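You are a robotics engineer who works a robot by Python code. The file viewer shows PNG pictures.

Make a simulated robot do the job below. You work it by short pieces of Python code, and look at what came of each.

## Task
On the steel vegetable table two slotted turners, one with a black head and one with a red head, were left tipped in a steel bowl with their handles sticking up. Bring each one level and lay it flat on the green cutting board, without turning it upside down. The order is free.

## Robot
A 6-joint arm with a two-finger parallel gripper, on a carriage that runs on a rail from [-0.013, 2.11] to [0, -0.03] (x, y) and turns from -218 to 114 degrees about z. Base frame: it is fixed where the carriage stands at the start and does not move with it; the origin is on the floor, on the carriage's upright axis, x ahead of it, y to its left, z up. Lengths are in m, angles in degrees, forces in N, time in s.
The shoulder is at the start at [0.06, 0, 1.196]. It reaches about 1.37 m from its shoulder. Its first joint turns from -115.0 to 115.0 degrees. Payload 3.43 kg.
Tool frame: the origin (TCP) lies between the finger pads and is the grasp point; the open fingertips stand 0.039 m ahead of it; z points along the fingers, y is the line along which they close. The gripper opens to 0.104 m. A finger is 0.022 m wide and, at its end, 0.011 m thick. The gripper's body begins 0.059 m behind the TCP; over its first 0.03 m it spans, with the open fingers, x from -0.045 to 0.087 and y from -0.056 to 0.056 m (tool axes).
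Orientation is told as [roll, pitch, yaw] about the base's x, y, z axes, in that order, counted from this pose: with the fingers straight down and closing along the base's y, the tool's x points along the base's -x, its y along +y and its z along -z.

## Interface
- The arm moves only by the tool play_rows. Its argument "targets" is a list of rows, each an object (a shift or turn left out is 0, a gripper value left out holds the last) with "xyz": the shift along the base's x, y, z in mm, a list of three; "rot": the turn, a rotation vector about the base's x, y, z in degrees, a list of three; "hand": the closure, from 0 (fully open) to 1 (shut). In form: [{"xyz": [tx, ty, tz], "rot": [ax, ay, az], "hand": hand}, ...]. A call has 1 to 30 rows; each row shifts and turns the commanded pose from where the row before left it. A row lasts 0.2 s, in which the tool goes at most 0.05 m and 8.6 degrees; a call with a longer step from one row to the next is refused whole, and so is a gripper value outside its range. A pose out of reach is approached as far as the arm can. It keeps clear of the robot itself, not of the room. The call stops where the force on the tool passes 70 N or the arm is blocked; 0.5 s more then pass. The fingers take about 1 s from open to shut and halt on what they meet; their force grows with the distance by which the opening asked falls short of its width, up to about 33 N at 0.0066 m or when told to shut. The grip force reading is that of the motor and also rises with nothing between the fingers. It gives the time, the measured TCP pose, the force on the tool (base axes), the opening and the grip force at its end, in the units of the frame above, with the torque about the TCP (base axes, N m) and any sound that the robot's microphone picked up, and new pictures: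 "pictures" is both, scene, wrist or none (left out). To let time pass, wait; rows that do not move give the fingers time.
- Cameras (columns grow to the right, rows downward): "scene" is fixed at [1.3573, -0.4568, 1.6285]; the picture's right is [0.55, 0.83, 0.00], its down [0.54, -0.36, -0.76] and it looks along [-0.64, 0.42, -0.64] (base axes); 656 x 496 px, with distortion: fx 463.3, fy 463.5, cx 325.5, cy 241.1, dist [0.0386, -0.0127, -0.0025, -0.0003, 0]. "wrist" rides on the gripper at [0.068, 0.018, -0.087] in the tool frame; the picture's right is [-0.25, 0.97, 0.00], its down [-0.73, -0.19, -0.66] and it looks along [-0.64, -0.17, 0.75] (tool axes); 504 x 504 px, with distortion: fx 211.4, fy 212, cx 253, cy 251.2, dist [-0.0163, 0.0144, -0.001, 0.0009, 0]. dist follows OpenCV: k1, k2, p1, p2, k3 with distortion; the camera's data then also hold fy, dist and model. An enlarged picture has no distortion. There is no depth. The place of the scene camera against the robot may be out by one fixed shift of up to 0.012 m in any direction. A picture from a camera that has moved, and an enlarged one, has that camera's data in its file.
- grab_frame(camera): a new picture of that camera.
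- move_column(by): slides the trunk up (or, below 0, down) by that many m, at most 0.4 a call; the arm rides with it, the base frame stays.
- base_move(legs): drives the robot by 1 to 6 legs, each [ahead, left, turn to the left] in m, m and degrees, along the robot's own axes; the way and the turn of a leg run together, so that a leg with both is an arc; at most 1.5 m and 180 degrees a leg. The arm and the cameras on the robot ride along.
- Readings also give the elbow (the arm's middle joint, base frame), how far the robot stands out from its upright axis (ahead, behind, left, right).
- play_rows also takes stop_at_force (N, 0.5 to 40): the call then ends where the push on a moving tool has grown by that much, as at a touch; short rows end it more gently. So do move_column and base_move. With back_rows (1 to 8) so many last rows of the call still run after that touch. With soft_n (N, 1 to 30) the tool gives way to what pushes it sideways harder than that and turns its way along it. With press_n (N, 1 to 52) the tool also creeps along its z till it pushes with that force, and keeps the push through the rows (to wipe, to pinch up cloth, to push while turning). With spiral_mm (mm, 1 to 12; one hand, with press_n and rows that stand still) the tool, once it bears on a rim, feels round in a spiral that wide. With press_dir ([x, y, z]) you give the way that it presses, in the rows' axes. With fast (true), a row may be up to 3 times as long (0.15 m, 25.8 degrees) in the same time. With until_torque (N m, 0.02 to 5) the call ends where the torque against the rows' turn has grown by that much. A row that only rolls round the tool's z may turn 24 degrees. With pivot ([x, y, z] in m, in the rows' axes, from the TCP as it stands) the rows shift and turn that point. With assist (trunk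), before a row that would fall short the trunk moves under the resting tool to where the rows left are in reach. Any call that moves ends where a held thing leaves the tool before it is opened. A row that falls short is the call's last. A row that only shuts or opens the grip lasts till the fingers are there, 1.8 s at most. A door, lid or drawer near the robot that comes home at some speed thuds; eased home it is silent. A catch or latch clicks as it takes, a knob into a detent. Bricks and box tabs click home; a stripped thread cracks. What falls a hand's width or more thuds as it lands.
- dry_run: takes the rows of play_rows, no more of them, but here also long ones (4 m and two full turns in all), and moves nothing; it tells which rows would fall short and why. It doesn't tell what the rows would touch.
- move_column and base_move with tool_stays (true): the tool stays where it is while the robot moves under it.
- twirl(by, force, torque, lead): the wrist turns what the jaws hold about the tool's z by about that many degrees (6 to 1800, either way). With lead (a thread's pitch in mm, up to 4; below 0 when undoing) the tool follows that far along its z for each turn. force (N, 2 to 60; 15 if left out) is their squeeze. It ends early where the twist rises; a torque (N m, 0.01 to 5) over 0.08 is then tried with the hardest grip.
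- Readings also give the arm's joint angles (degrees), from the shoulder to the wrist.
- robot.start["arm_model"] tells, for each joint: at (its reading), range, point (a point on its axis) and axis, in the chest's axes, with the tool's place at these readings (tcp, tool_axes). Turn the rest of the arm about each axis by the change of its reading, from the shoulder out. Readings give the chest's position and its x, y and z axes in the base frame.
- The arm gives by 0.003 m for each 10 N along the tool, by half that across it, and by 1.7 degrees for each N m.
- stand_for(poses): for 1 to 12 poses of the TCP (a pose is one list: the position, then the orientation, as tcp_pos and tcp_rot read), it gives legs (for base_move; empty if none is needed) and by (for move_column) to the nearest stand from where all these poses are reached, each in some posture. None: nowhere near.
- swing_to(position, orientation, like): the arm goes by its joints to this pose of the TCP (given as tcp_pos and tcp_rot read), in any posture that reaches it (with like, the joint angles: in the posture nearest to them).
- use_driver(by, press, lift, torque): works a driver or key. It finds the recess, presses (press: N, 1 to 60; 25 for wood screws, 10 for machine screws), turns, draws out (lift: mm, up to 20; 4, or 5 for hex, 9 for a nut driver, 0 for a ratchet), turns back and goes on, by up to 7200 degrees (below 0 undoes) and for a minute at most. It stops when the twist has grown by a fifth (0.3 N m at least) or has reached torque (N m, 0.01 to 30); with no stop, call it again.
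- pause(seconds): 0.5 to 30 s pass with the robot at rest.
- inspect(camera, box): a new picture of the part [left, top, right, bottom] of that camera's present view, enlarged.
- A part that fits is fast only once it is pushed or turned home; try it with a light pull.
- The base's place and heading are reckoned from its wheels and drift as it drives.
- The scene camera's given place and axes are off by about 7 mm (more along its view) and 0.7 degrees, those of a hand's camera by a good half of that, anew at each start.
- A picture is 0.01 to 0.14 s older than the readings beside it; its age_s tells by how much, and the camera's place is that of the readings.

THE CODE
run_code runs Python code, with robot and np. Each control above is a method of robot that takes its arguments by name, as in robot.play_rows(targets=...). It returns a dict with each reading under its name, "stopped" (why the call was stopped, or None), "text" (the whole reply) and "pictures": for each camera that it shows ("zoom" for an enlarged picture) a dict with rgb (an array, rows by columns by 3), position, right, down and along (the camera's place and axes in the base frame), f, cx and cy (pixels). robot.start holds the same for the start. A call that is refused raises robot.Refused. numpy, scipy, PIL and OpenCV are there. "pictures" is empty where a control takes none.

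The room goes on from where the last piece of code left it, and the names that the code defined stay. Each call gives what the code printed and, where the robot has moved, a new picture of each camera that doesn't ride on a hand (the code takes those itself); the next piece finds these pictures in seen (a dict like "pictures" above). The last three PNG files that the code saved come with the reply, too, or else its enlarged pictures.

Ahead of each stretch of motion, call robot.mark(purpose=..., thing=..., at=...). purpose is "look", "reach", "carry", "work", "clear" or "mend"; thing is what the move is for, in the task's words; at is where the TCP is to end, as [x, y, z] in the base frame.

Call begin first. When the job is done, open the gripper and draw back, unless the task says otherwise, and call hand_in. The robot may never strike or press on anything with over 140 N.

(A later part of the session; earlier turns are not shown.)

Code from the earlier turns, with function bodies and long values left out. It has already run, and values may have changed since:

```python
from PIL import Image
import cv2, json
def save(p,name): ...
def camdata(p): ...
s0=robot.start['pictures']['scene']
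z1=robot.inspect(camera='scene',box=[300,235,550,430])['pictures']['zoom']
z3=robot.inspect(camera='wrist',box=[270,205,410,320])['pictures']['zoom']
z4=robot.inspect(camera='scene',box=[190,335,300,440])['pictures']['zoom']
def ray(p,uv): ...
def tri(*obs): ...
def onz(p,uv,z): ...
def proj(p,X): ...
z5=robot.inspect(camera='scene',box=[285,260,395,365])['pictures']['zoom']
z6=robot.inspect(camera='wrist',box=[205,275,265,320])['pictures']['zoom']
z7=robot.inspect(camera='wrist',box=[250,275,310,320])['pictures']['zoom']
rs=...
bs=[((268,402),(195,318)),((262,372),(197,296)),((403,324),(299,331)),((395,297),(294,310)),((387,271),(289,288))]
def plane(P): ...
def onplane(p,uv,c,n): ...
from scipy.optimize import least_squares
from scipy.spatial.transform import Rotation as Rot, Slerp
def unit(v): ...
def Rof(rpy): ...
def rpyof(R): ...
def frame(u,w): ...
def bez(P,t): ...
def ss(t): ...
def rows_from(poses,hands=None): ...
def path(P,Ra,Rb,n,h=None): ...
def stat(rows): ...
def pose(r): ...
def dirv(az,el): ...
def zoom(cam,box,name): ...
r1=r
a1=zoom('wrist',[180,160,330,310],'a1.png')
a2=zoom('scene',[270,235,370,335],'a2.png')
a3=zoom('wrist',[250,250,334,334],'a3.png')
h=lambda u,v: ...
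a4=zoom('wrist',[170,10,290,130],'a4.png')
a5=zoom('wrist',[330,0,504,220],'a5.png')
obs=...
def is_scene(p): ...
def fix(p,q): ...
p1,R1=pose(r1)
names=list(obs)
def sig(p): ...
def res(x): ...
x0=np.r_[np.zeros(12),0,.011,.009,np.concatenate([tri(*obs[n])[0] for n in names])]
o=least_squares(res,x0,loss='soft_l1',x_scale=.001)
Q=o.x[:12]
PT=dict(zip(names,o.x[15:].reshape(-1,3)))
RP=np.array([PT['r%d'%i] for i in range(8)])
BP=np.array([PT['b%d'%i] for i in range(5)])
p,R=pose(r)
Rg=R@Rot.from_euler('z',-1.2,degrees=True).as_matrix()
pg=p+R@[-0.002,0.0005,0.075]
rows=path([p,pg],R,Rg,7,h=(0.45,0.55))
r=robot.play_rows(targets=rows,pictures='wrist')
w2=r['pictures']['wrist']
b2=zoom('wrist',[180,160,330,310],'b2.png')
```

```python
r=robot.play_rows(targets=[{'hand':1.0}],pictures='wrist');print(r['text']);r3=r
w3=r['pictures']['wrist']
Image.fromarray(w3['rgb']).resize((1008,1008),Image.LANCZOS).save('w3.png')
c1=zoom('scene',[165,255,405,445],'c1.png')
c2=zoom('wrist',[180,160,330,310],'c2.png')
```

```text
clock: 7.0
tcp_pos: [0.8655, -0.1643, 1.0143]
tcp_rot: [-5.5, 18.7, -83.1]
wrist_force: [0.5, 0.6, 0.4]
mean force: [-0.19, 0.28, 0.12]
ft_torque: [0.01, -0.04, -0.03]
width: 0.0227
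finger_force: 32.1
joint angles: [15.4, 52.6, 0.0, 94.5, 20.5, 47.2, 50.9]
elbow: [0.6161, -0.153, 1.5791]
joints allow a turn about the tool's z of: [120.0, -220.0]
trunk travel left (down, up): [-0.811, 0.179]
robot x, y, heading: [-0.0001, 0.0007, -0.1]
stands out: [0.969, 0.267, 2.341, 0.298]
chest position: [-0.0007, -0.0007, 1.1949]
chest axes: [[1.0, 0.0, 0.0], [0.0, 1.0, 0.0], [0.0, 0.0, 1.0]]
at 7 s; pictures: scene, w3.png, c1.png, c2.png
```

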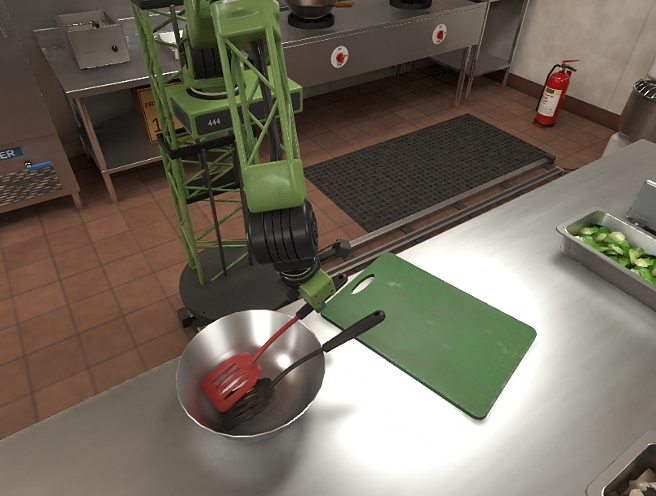

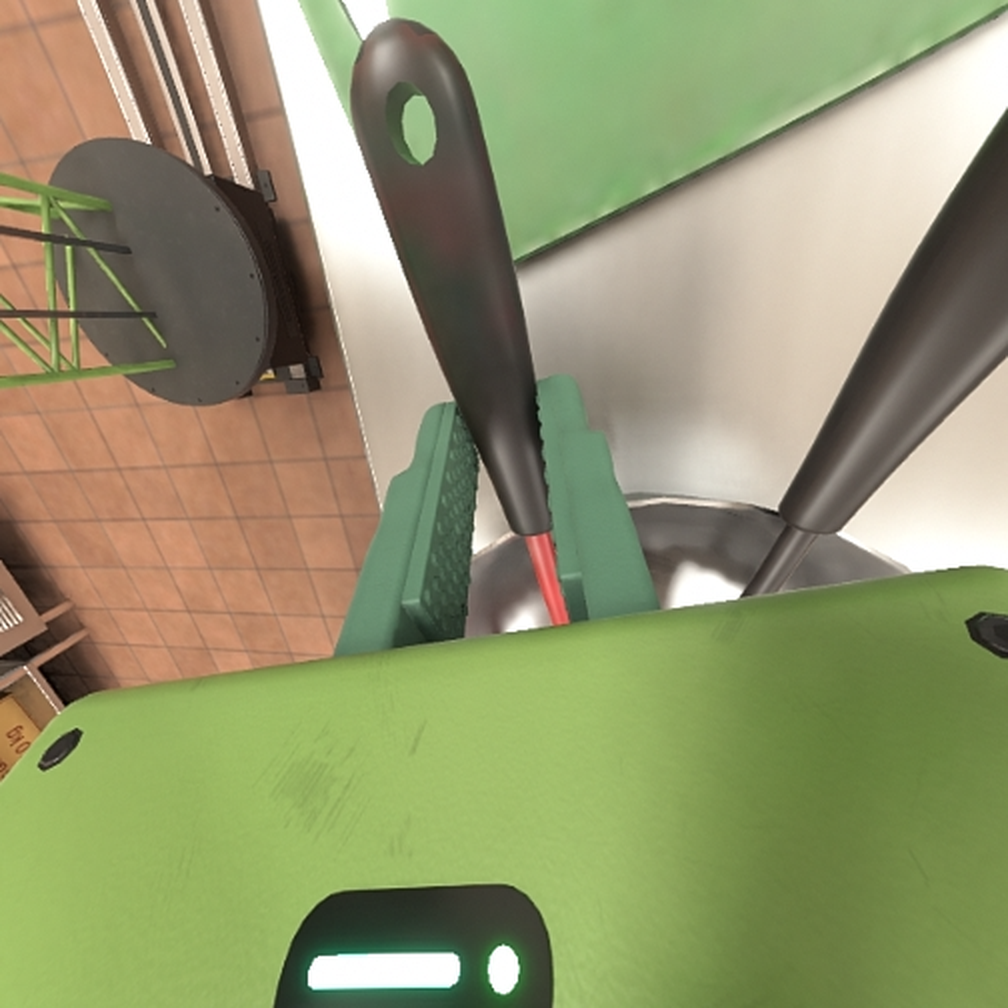

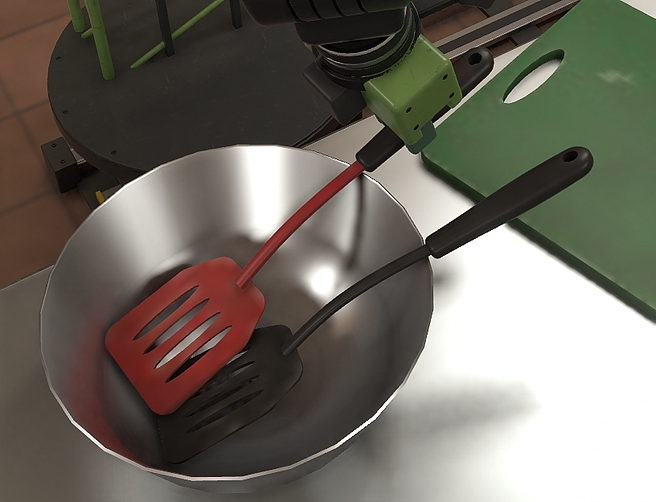

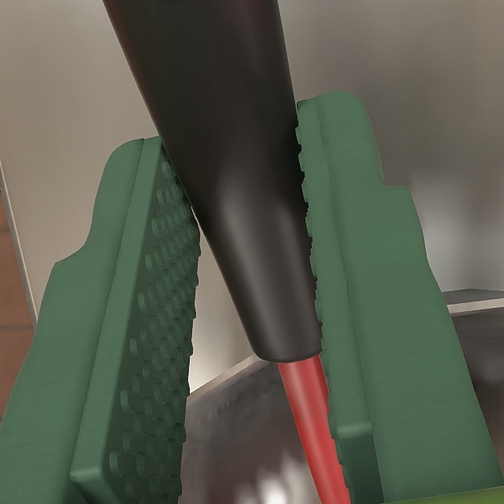

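```python
z1f=fix(z1,Q);ZB=0.885
def line(p,a,b,z): A,B=onz(p,a,z)[:2],onz(p,b,z)[:2];return A,unit(B-A)
def inter(l,m): t=np.linalg.solve(np.stack([l[1],-m[1]],1),m[0]-l[0]);return l[0]+l[1]*t[0]
L=[line(z1f,(66,186),(218,49),ZB),line(z1f,(246,46),(606,238),ZB),line(z1f,(612,261),(487,459),ZB),line(z1f,(460,464),(66,209),ZB)]
BC=np.array([inter(L[i-1],L[i]) for i in range(4)]);print(BC,[np.linalg.norm(BC[i]-BC[i-1]) for i in range(4)])
bc=BC.mean(0);bu=unit(BC[2]+BC[3]-BC[0]-BC[1]);bv=np.array([-bu[1],bu[0]]);baz=np.degrees(np.arctan2(bu[1],bu[0]));print(bc,baz)
p,R=pose(r)
c,n,_=plane(RP)
REDLOC={k:R.T@(PT[k]-p) for k in PT if k[0]=='r'}
for i,uv in enumerate([(117,235),(125,210),(200,360),(232,366),(160,298)]): REDLOC['e%d'%i]=R.T@(onplane(fix(z4,Q),uv,c,n)-p)
print({k:v for k,v in REDLOC.items()})
place_r=np.r_[bc+bv*0.06-bu*0.081,ZB+0.039]
up=p+[0.0,0.045,0.115]
Rup=Rof([0,0,-80])
n_=12
sl=Slerp([0,1],Rot.from_matrix([R,Rup]))
poses=[(bez([p,p+[0,0.012,0.07],up],ss(i/n_)),sl(float(ss((i/n_-0.1)/0.9))).as_matrix()) for i in range(n_+1)]
for pp,RR in poses:
    E=np.array([pp+RR@REDLOC['e%d'%i] for i in range(5)]);print(E[:,2].min().round(3),np.hypot(E[:,0]-.911,E[:,1]+.311).max().round(3))
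rows=rows_from(poses);stat(rows)
robot.mark(purpose='carry',thing='slotted turner with the red head',at=[float(x) for x in place_r])
r=robot.play_rows(targets=rows,pictures='wrist');print(r['text']);r4=r
w4=r['pictures']['wrist']
Image.fromarray(w4['rgb']).resize((1008,1008),Image.LANCZOS).save('w4.png')
def overlay(z,pts,name):
    im=z['rgb'].copy()
    for uv in proj(fix(z,Q),np.array(pts)): cv2.circle(im,(int(round(uv[0])),int(round(uv[1]))),2,(0,255,255),-1)
    Image.fromarray(im).save(name)
d1=robot.inspect(camera='scene',box=[140,220,420,445])['pictures']['zoom']
p,R=pose(r);overlay(d1,[p+R@v for v in REDLOC.values()],'d1.png')
```

```text
[[ 0.8088 -0.1172]
 [ 0.7287  0.1349]
 [ 1.0932  0.2398]
 [ 1.167  -0.0053]] [np.float64(0.37528290671847647), np.float64(0.26444352450622804), np.float64(0.3793166465096962), np.float64(0.256022157736977)]
[0.9494 0.063 ] 16.69857250142565
{'rhole': array([0.0688, 0.0005, 0.0237]), 'rhs': array([-0.041 ,  0.0006,  0.0278]), 'rneck': array([-0.1562,  0.    ,  0.0359]), 'r0': array([-0.2302, -0.0194,  0.0332]), 'r1': array([-0.2299, -0.0065,  0.0328]), 'r2': array([-0.2298,  0.007 ,  0.0333]), 'r3': array([-0.2292,  0.0196,  0.0331]), 'r4': array([-0.1763, -0.0188,  0.0365]), 'r5': array([-0.1763, -0.0062,  0.0366]), 'r6': array([-0.1761,  0.0072,  0.0366]), 'r7': array([-0.1764,  0.0201,  0.0367]), 'e0': array([-0.2448, -0.0319,  0.0321]), 'e1': array([-0.2374, -0.0378,  0.0325]), 'e2': array([-0.2472,  0.0282,  0.032 ]), 'e3': array([-0.2399,  0.038 ,  0.0325]), 'e4': array([-0.2457, -0.0007,  0.032 ])}
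0.902 0.095
0.905 0.094
0.914 0.094
0.929 0.092
0.95 0.091
0.973 0.088
0.998 0.085
1.023 0.082
1.047 0.077
1.067 0.073
1.083 0.069
1.093 0.066
1.097 0.065
12 rows; max step 15.53934966886556 2.711614211262267
clock: 9.8
tcp_pos: [0.867, -0.1191, 1.1296]
tcp_rot: [-0.2, -0.1, -79.9]
wrist_force: [0.2, 0.5, -0.4]
ft_torque: [0.06, 0.0, -0.01]
width: 0.0227
finger_force: 33.3
joint angles: [8.4, 42.0, 0.0, 100.1, -0.2, 38.0, 71.8]
elbow: [0.5513, -0.0757, 1.6772]
joints allow a turn about the tool's z of: [100.0, -240.0]
trunk travel left (down, up): [-0.811, 0.179]
robot x, y, heading: [-0.0001, 0.0007, -0.1]
stands out: [0.932, 0.267, 2.341, 0.261]
chest position: [-0.0008, -0.0007, 1.1949]
chest axes: [[1.0, -0.0001, 0.0], [0.0001, 1.0, 0.0], [0.0, 0.0, 1.0]]
at 10 s; pictures: scene, w4.png, d1.png
```

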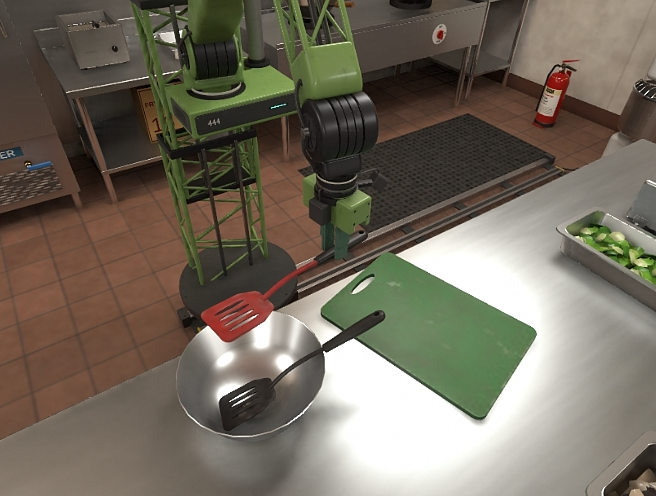

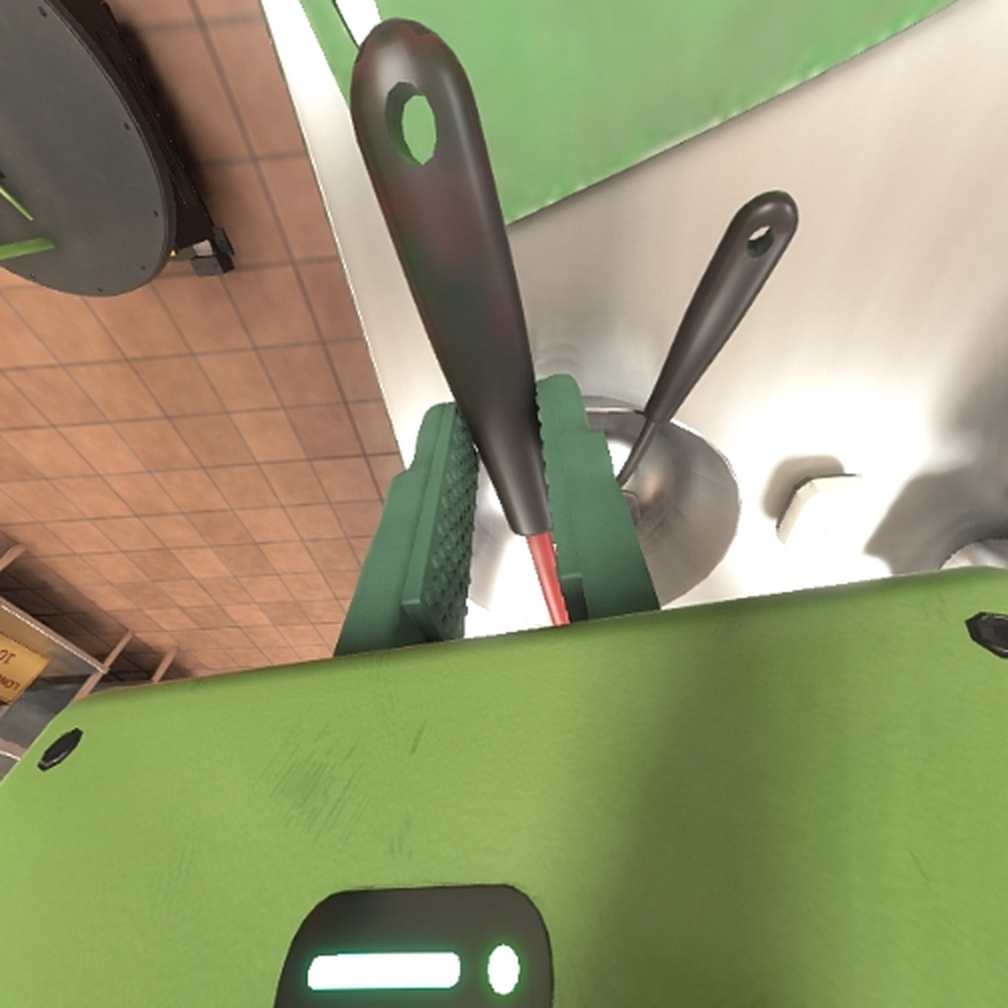

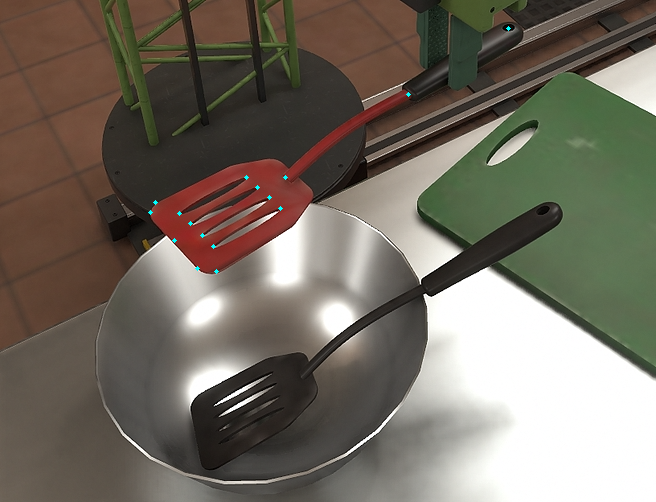

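```python
p,R=pose(r)
Rp=Rof([0,0,baz]);hov=place_r+[0,0,0.022]
n_=19
sl=Slerp([0,1],Rot.from_matrix([R,Rp]))
poses=[(bez([p,np.r_[p[:2]+0.6*(hov-p)[:2],p[2]],np.r_[hov[:2],p[2]-0.04],hov],ss(i/n_)),sl(float(ss(i/n_/0.95))).as_matrix()) for i in range(n_+1)]
T=np.array([[x,y,0.039] for x in np.linspace(-.25,.085,30) for y in((-.04,0,.04) if x<-.14 else (-.013,.013))])
H=np.array([PT['bhs']+(PT['bhole']-PT['bhs'])*t for t in np.linspace(0,1.15,12)])
cl=min(np.linalg.norm((pp+T@RR.T)[:,None]-H[None],axis=2).min() for pp,RR in poses);print('clearance',cl)
rows=rows_from(poses);stat(rows);dr=robot.dry_run(targets=rows)['text'];print(dr)
assert cl>0.04 and 'every row' in dr
r=robot.play_rows(targets=rows,pictures='wrist');print(r['text']);r5=r
w5=r['pictures']['wrist']
Image.fromarray(w5['rgb']).resize((1008,1008),Image.LANCZOS).save('w5.png')
e1=robot.inspect(camera='scene',box=[300,235,550,430])['pictures']['zoom']
p,R=pose(r);overlay(e1,[p+R@v for v in REDLOC.values()],'e1.png')
```

```text
clearance 0.03542805074823075
19 rows; max step 22.89769972926007 7.9971625365597045
every row is in reach
Traceback (most recent call last):
  File "code13", line 10, in <module>
    assert cl>0.04 and 'every row' in dr
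           ^^^^^^^^^^^^^^^^^^^^^^^^^^^^^
AssertionError
at 10 s; pictures: scene
```

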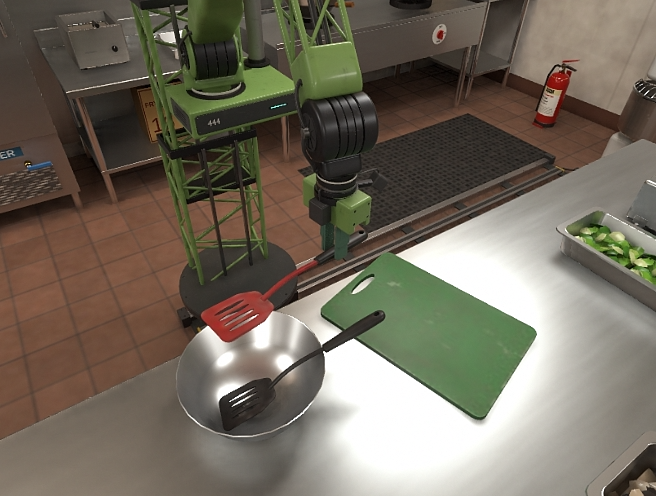

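```python
n_=20
poses=[(bez([p,np.r_[p[:2]+0.5*(hov-p)[:2],p[2]],np.r_[hov[:2],p[2]],np.r_[hov[:2],p[2]-0.04],hov],ss(i/n_)),sl(float(ss(i/n_/0.9))).as_matrix()) for i in range(n_+1)]
cl=min(np.linalg.norm((pp+T@RR.T)[:,None]-H[None],axis=2).min() for pp,RR in poses);print('clearance',cl)
rows=rows_from(poses);stat(rows)
assert cl>0.04
r=robot.play_rows(targets=rows,pictures='wrist');print(r['text']);r5=r
w5=r['pictures']['wrist']
Image.fromarray(w5['rgb']).resize((1008,1008),Image.LANCZOS).save('w5.png')
e1=robot.inspect(camera='scene',box=[300,235,550,430])['pictures']['zoom']
p,R=pose(r);overlay(e1,[p+R@v for v in REDLOC.values()],'e1.png')
```

```text
clearance 0.052985263083851764
20 rows; max step 24.15252732214328 8.016784575795787
clock: 12.8
tcp_pos: [0.852, 0.0927, 1.0463]
tcp_rot: [0.2, -0.1, 2.9]
wrist_force: [-0.8, -0.9, -0.6]
ft_torque: [0.0, -0.03, -0.01]
width: 0.0002
finger_force: 32.5
joint angles: [-6.7, 46.3, 0.0, 104.2, 0.1, 29.4, 3.7]
elbow: [0.5873, 0.0604, 1.6393]
joints allow a turn about the tool's z of: [170.0, -170.0]
trunk travel left (down, up): [-0.811, 0.179]
robot x, y, heading: [-0.0001, 0.0007, -0.1]
stands out: [0.915, 0.267, 2.341, 0.261]
chest position: [-0.0009, -0.0006, 1.1949]
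chest axes: [[1.0, 0.0, 0.0002], [0.0, 1.0, -0.0001], [-0.0002, 0.0001, 1.0]]
heard: thud
stopped in row 14: the held thing left the tool; the commanded pose is now the measured one
at 14 s; pictures: scene, w5.png, e1.png
```

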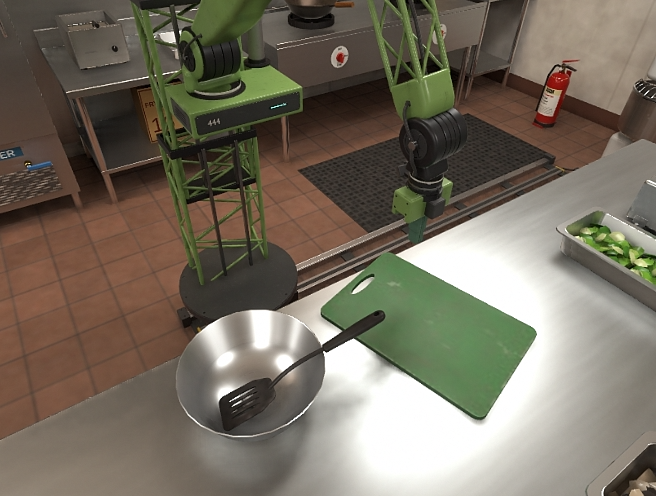

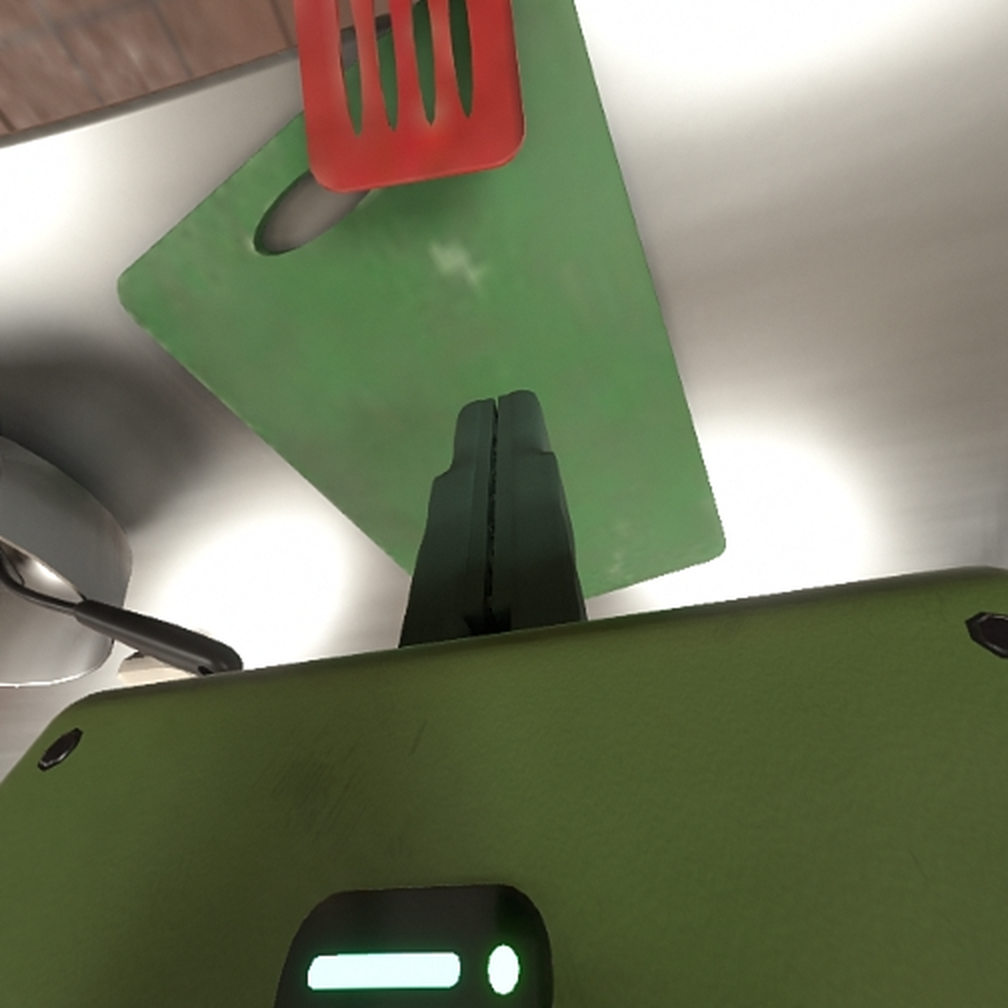

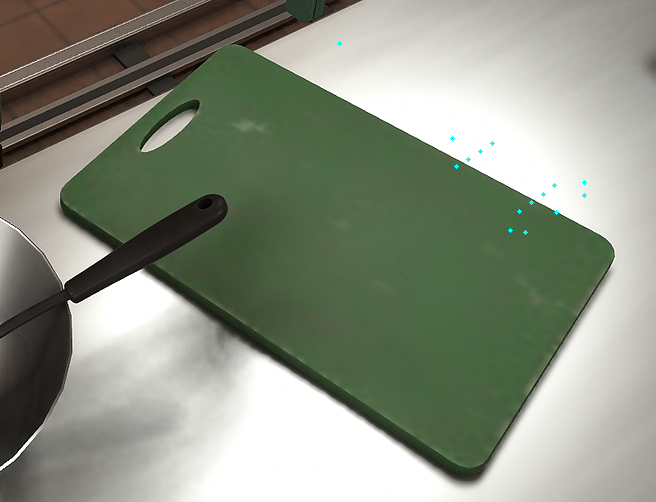

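```python
g_=robot.grab_frame(camera='wrist');print(g_['text']);w6=g_['pictures']['wrist']
Image.fromarray(w6['rgb']).resize((1008,1008),Image.LANCZOS).save('w6.png')
f1=zoom('scene',[270,140,580,330],'f1.png')
```

```text
taken
at 14 s; pictures: w6.png, f1.png
```

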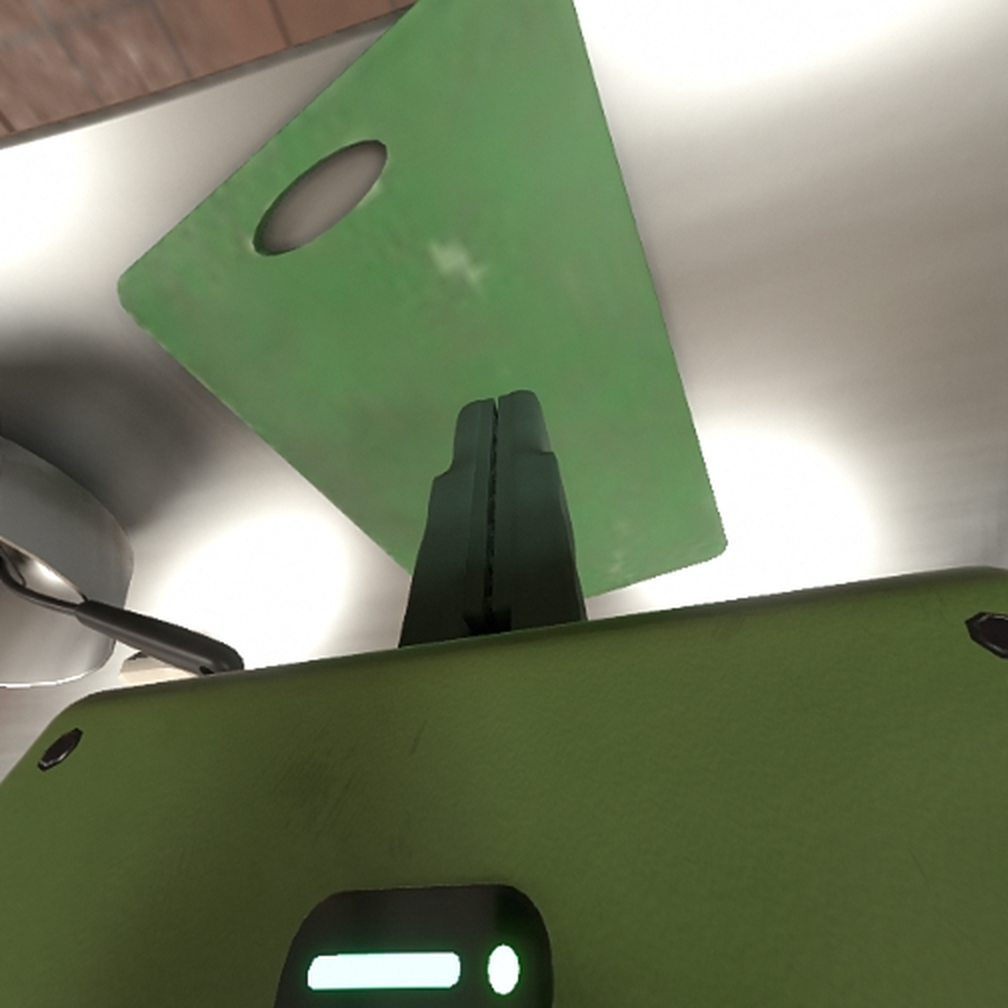

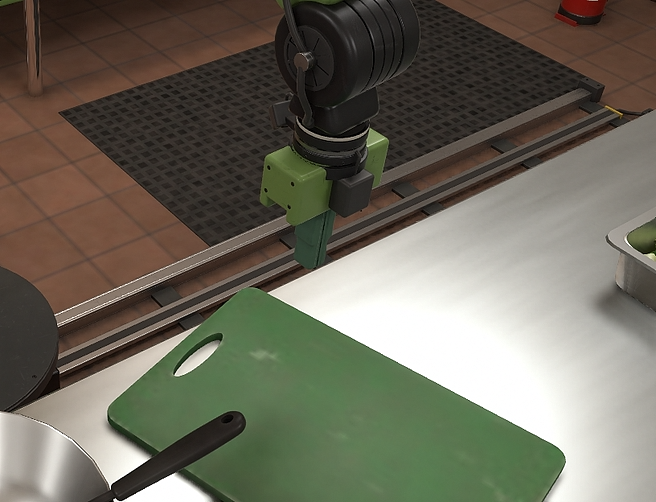

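```python
p,R=pose(r)
tp=np.array([0.50,0.10,1.0]);Rt=Rof([0,8,3])
rows=path([p,np.r_[0.6,0.1,p[2]],tp],R,Rt,13,h=(1,0.4));stat(rows)
dr=robot.dry_run(targets=rows)['text'];print(dr);assert 'every row' in dr
robot.mark(purpose='mend',thing='slotted turner with the red head',at=[float(x) for x in tp])
r=robot.play_rows(targets=rows,pictures='wrist');print(r['text']);r7=r
w7=r['pictures']['wrist']
Image.fromarray(w7['rgb']).resize((1008,1008),Image.LANCZOS).save('w7.png')
```

```text
13 rows; max step 43.824304045076325 0.9331463205842442
every row is in reach
clock: 17.4
tcp_pos: [0.5002, 0.1002, 1.0009]
tcp_rot: [-0.3, 8.1, 3.2]
wrist_force: [-0.5, -0.7, 0.4]
ft_torque: [-0.02, 0.0, 0.02]
width: 0.0614
finger_force: 0.0
joint angles: [-12.3, 41.0, 0.0, 145.7, 44.2, 1.6, -35.0]
elbow: [0.5391, 0.1077, 1.6763]
joints allow a turn about the tool's z of: [240.0, -160.0]
trunk travel left (down, up): [-0.801, 0.189]
robot x, y, heading: [-0.0001, 0.0007, -0.1]
stands out: [0.635, 0.267, 2.341, 0.261]
chest position: [0.0001, -0.0002, 1.1846]
chest axes: [[1.0, 0.0, 0.0], [0.0, 1.0, 0.0], [0.0, 0.0, 1.0]]
at 17 s; pictures: scene, w7.png
```

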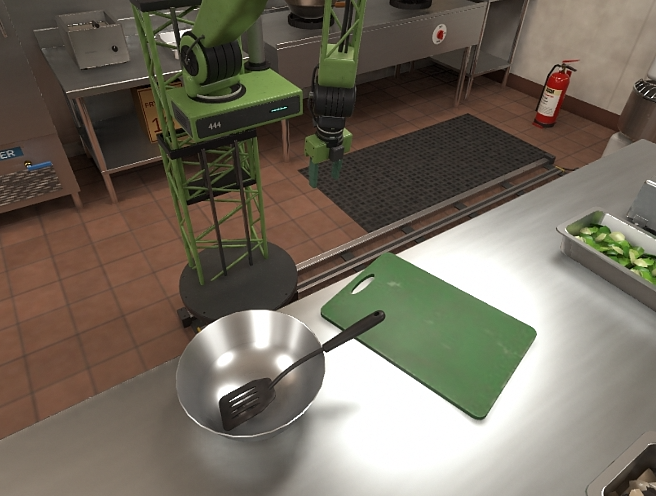

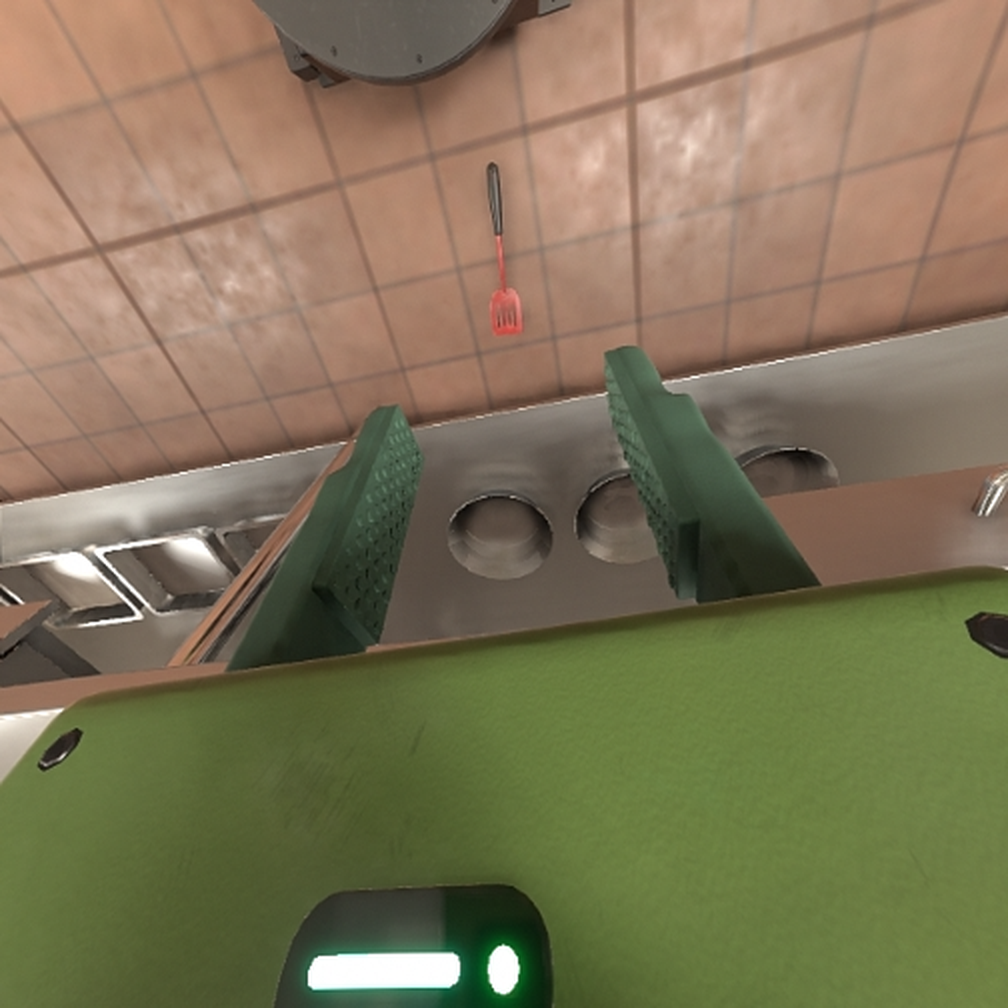

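```python
g1=zoom('wrist',[200,72,300,172],'g1.png')
w7f=fix(w7,Q)
for nm,uv,z in[('end',(493,162),.007),('hs',(498,236),.012),('tip',(508,334),.005),('shelf',(500,410),.2),('shelf2',(900,337),.2),('table edge',(30,712),.87)]: print(nm,onz(w7f,h(*uv),z))
for uv in[(10,147),(400,14)]:print('edge',onz(fix(w6,Q),h(*uv),.87))
print(robot.stand_for(poses=[[0.50,0.09,0.04,0,0,0],[0.5,0.09,0.2,0,0,0]])['text'])
```

```text
end [0.3328 0.0674 0.007 ]
hs [0.4573 0.0515 0.012 ]
tip [0.6598 0.033  0.005 ]
shelf [ 0.7738 -0.0008  0.2   ]
shelf2 [0.7729 0.792  0.2   ]
table edge [ 0.7477 -0.4364  0.87  ]
edge [ 0.7495 -0.1177  0.87  ]
edge [0.7457 0.0725 0.87  ]
legs: []
by: -0.3
at 17 s; pictures: scene, g1.png
```

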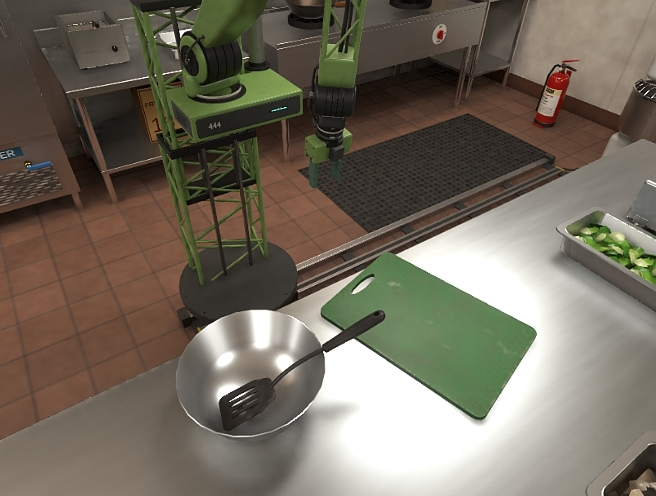

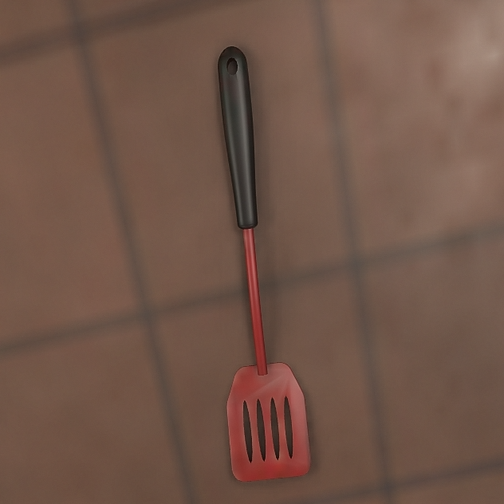

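```python
robot.mark(purpose='mend',thing='slotted turner with the red head',at=[0.455,0.052,0.042])
r=robot.base_move(legs=[[0,0.72,0]],tool_stays=True);print(r['text'])
w8=robot.grab_frame(camera='wrist')['pictures']['wrist']
Image.fromarray(w8['rgb']).resize((1008,1008),Image.LANCZOS).save('w8.png')
```

```text
clock: 21.5
tcp_pos: [0.4988, 0.101, 1.001]
tcp_rot: [-0.3, 8.1, 3.2]
wrist_force: [0.2, 0.0, 0.4]
ft_torque: [0.0, -0.02, 0.0]
width: 0.0614
finger_force: 0.1
joint angles: [-7.2, 41.1, 0.0, 146.7, 53.4, 0.5, -49.3]
elbow: [0.5439, 0.1065, 1.6756]
trunk travel left (down, up): [-0.801, 0.189]
robot x, y, heading: [-0.0001, 0.0435, -0.0]
stands out: [0.642, 0.267, 2.297, 0.304]
chest position: [-0.0009, 0.0436, 1.1851]
chest axes: [[1.0, -0.0002, 0.0], [0.0002, 1.0, 0.0001], [0.0, -0.0001, 1.0]]
cut short: leg 1
at 21 s; pictures: scene, w8.png
```

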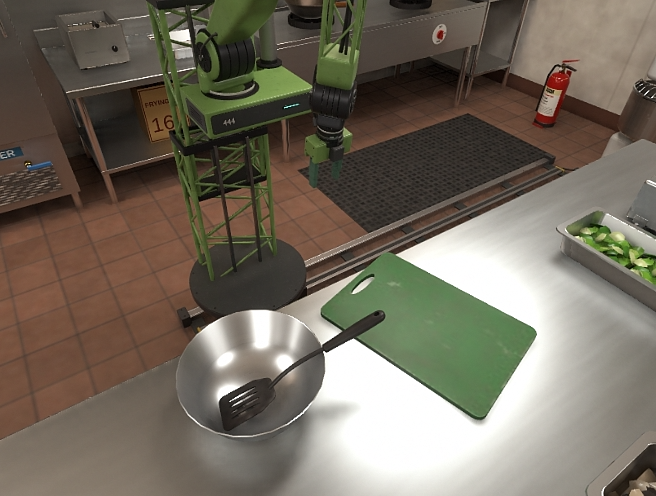

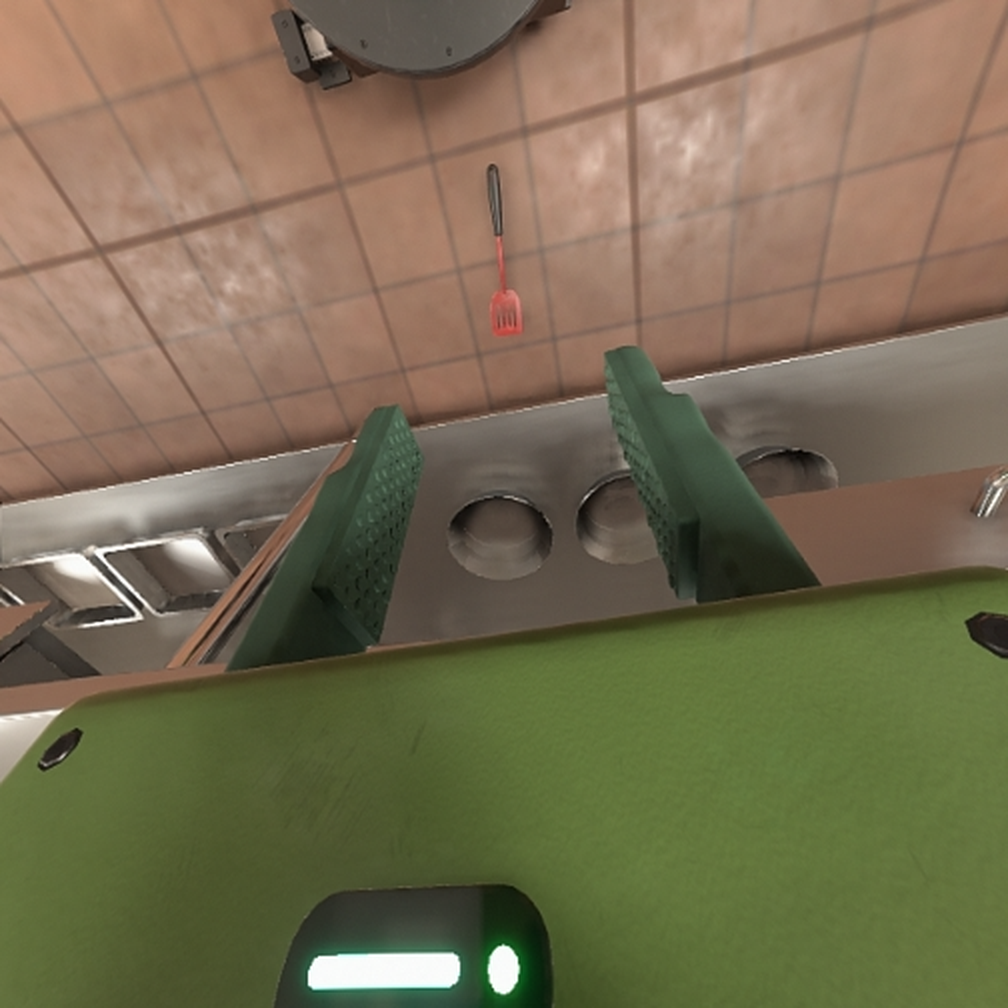

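```python
r=robot.base_move(legs=[[0,0.66,0]]);print(r['text'])
w9=robot.grab_frame(camera='wrist')['pictures']['wrist']
Image.fromarray(w9['rgb']).resize((1008,1008),Image.LANCZOS).save('w9.png')
p,R=pose(r)
tp=np.array([0.452,0.052,0.55]);Rt=Rof([0,0,-6])
rows=path([p,[0.5,0.35,0.98],[0.452,0.052,0.8],tp],R,Rt,30);stat(rows)
print(robot.dry_run(targets=rows)['text'])
```

```text
clock: 25.3
tcp_pos: [0.494, 0.7566, 1.001]
tcp_rot: [-0.1, 8.0, 3.3]
wrist_force: [1.1, -0.1, -0.1]
ft_torque: [-0.01, -0.05, 0.02]
width: 0.0614
finger_force: 0.1
joint angles: [-7.2, 41.1, 0.0, 146.7, 53.4, 0.5, -49.3]
elbow: [0.5408, 0.7604, 1.6746]
trunk travel left (down, up): [-0.801, 0.189]
robot x, y, heading: [-0.0049, 0.6961, 0.1]
stands out: [0.642, 0.267, 1.644, 0.957]
chest position: [-0.0038, 0.697, 1.1846]
chest axes: [[1.0, 0.0044, 0.0], [-0.0044, 1.0, 0.0001], [0.0, -0.0001, 1.0]]
30 rows; max step 47.630518640267816 0.6124614872109303
would fall short: row 4, 10, 11, 12, 13, 14, 15, 16, 17, 18, 19, 20, 21, 22, 23, 24, 25, 26, 27, 28 (row 4: joint 3 at its end (1 is at the shoulder); short by 0.024 m and 0.0 degrees; no clear posture reaches the last pose from here; with assist the robot looks for a place from which the rows are in reach)
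at 25 s; pictures: scene, w9.png
```

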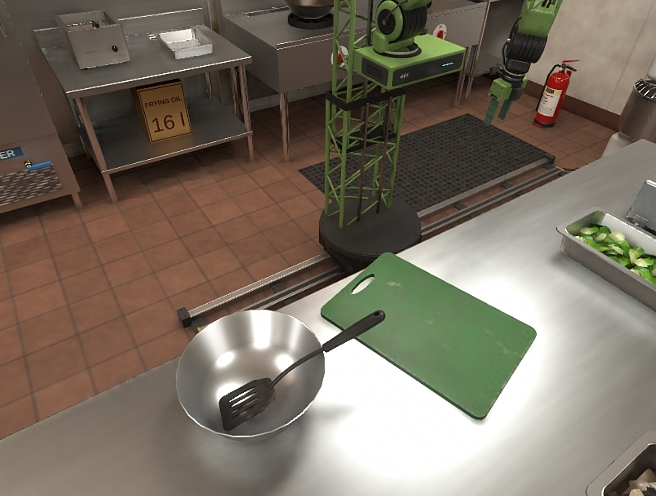

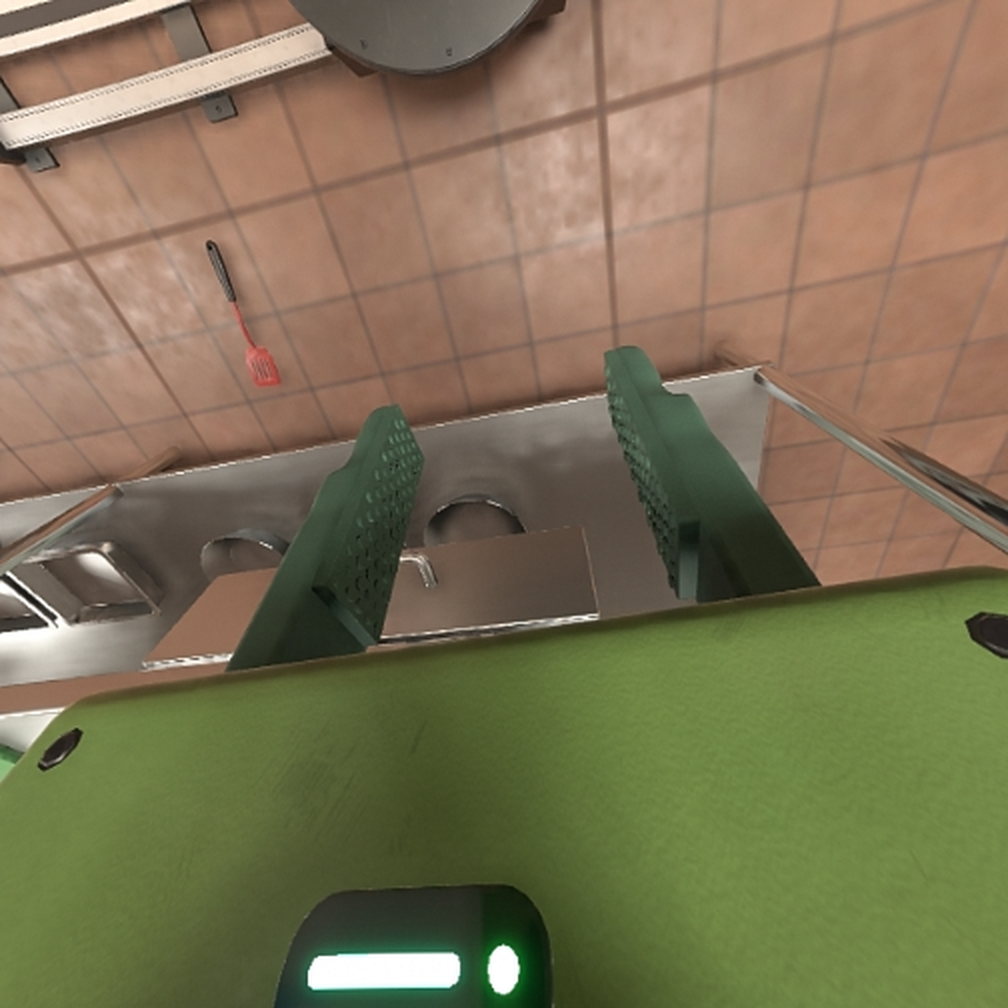

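```python
h1=zoom('wrist',[75,110,170,205],'h1.png')
p,R=pose(r)
for z in(1.0,0.8,0.55,0.04):
    print(z,robot.stand_for(poses=[[0.452,0.052,z,0,0,-6]])['text'].replace('\n','; '))
for z in(1.0,0.8,0.6):
    tp=np.array([0.452,0.052,z])
    rows=path([p,[0.58,0.62,1.0],[0.52,0.15,(1+z)/2],tp],R,Rt,30);stat(rows)
    print(z,robot.dry_run(targets=rows)['text'])
```

```text
1.0 legs: [[0.0, 0.0, 15.0]]; by: 0.0
0.8 legs: [[0.0, 0.0, 15.0]]; by: 0.0
0.55 legs: [[0.0, 0.0, 15.0]]; by: 0.0
0.04 legs: [[0.0, 0.0, 30.0]]; by: -0.5
30 rows; max step 44.15682850963152 0.6124614872109303
1.0 would fall short: row 13, 14, 15, 16, 17, 18, 19, 20, 21, 22, 23, 24, 25, 26, 27, 28 (row 13: the arm would meet the robot's body; short by 0.027 m and 0.0 degrees; no clear posture reaches the last pose from here; with assist the robot looks for a place from which the rows are in reach)
30 rows; max step 45.48038778829321 0.6124614872109303
0.8 would fall short: row 13, 14, 15, 16, 17, 18, 19, 20, 21, 22, 23, 24, 25, 26, 27, 28, 29 (row 13: the arm would meet the robot's body; short by 0.028 m and 0.0 degrees; no clear posture reaches the last pose from here; with assist the robot looks for a place from which the rows are in reach)
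30 rows; max step 49.72491169021462 0.6124614872109303
0.6 would fall short: row 13, 14, 15, 16, 17, 18, 19, 20, 21, 22, 23, 24, 25, 26, 27, 28, 29 (row 13: the arm would meet the robot's body; short by 0.029 m and 0.0 degrees; no clear posture reaches the last pose from here; with assist the robot looks for a place from which the rows are in reach)
at 25 s; pictures: scene, h1.png
```

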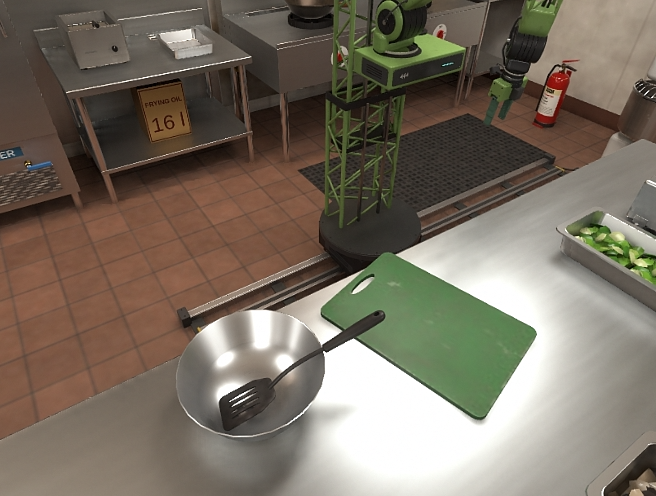

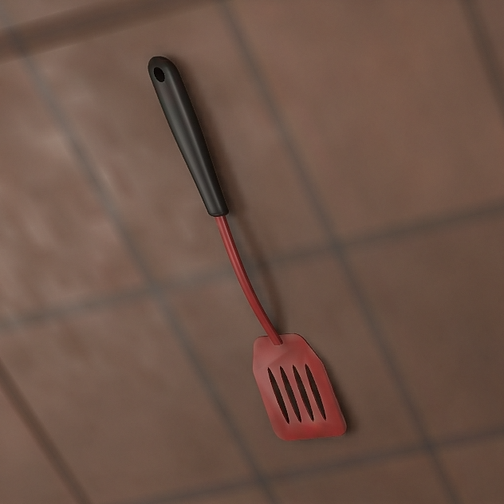

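```python
r=robot.base_move(legs=[[0,0,-46]]);print(r['text'])
p,R=pose(r)
tp=np.array([0.457,0.052,0.94]);Rt=Rof([0,0,-6])
rows=path([p,tp],R,Rt,14);stat(rows)
print(robot.dry_run(targets=rows)['text'])
print(robot.stand_for(poses=[[0.457,0.052,0.04,0,0,-6]])['text'])
print(robot.stand_for(poses=[[0.855,0.097,0.92,0,0,16.7]])['text'])
```

```text
clock: 27.7
tcp_pos: [0.3783, 0.3708, 1.0001]
tcp_rot: [-0.3, 8.1, -44.1]
wrist_force: [0.0, 0.9, -0.1]
ft_torque: [0.0, 0.0, 0.02]
width: 0.0614
finger_force: 0.1
joint angles: [-7.2, 41.1, 0.0, 146.6, 53.4, 0.6, -49.4]
elbow: [0.4133, 0.3372, 1.6732]
trunk travel left (down, up): [-0.801, 0.189]
robot x, y, heading: [-0.0034, 0.6943, -47.1]
stands out: [0.795, 1.301, 1.211, 0.747]
chest position: [-0.0039, 0.6967, 1.1846]
chest axes: [[0.6813, -0.732, -0.0001], [0.732, 0.6813, 0.0003], [-0.0002, -0.0002, 1.0]]
14 rows; max step 35.523653097741324 4.139564891381885
every row is in reach
legs: []
by: -0.4
legs: [[0.0922, -0.0853, 0.0]]
by: 0.0
at 28 s; pictures: scene
```

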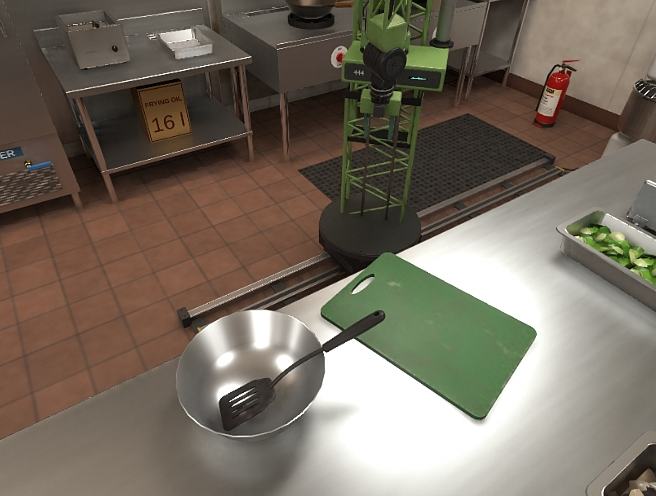

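```python
r=robot.play_rows(targets=rows);print(r['text'])
assert r['stopped'] is None and np.linalg.norm(np.array(r['tcp_pos'])-tp)<0.01
p,R=pose(r)
print(robot.dry_run(targets=rows_from([(p,R),(np.r_[p[:2],1.0],R),(np.r_[place_r[:2],1.0],Rp),(place_r,Rp)]))['text'])
r=robot.move_column(by=-0.4);print(r['text'])
w10=robot.grab_frame(camera='wrist')['pictures']['wrist']
Image.fromarray(w10['rgb']).resize((1008,1008),Image.LANCZOS).save('w10.png')
i1=zoom('wrist',[160,10,330,180],'i1.png')
```

```text
clock: 31.2
tcp_pos: [0.4552, 0.0488, 0.9417]
tcp_rot: [0.2, -0.1, -6.1]
wrist_force: [-0.2, 0.6, -0.5]
ft_torque: [-0.01, -0.02, 0.01]
width: 0.0614
finger_force: 0.1
joint angles: [8.1, 50.8, 0.0, 113.3, 0.6, 16.0, -49.7]
elbow: [0.3609, 0.1852, 1.5862]
joints allow a turn about the tool's z of: [220.0, -120.0]
trunk travel left (down, up): [-0.801, 0.189]
robot x, y, heading: [-0.0035, 0.6943, -47.1]
stands out: [0.848, 1.302, 1.211, 0.747]
chest position: [-0.0039, 0.697, 1.1843]
chest axes: [[0.681, -0.7323, 0.0001], [0.7323, 0.681, 0.0], [-0.0001, 0.0, 1.0]]
every row is in reach
clock: 36.6
tcp_pos: [0.458, 0.0496, 0.542]
tcp_rot: [0.1, -0.1, -6.1]
wrist_force: [0.2, 1.2, 0.3]
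ft_torque: [0.01, 0.0, 0.01]
width: 0.0614
finger_force: 0.1
joint angles: [8.1, 50.8, 0.0, 113.3, 0.5, 16.0, -49.6]
elbow: [0.3608, 0.1898, 1.1864]
trunk travel left (down, up): [-0.401, 0.589]
robot x, y, heading: [-0.0035, 0.6943, -47.1]
stands out: [0.848, 1.302, 1.211, 0.747]
chest position: [-0.0029, 0.6965, 0.7847]
chest axes: [[0.681, -0.7323, 0.0001], [0.7323, 0.681, 0.0], [-0.0001, 0.0001, 1.0]]
at 37 s; pictures: scene, w10.png, i1.png
```

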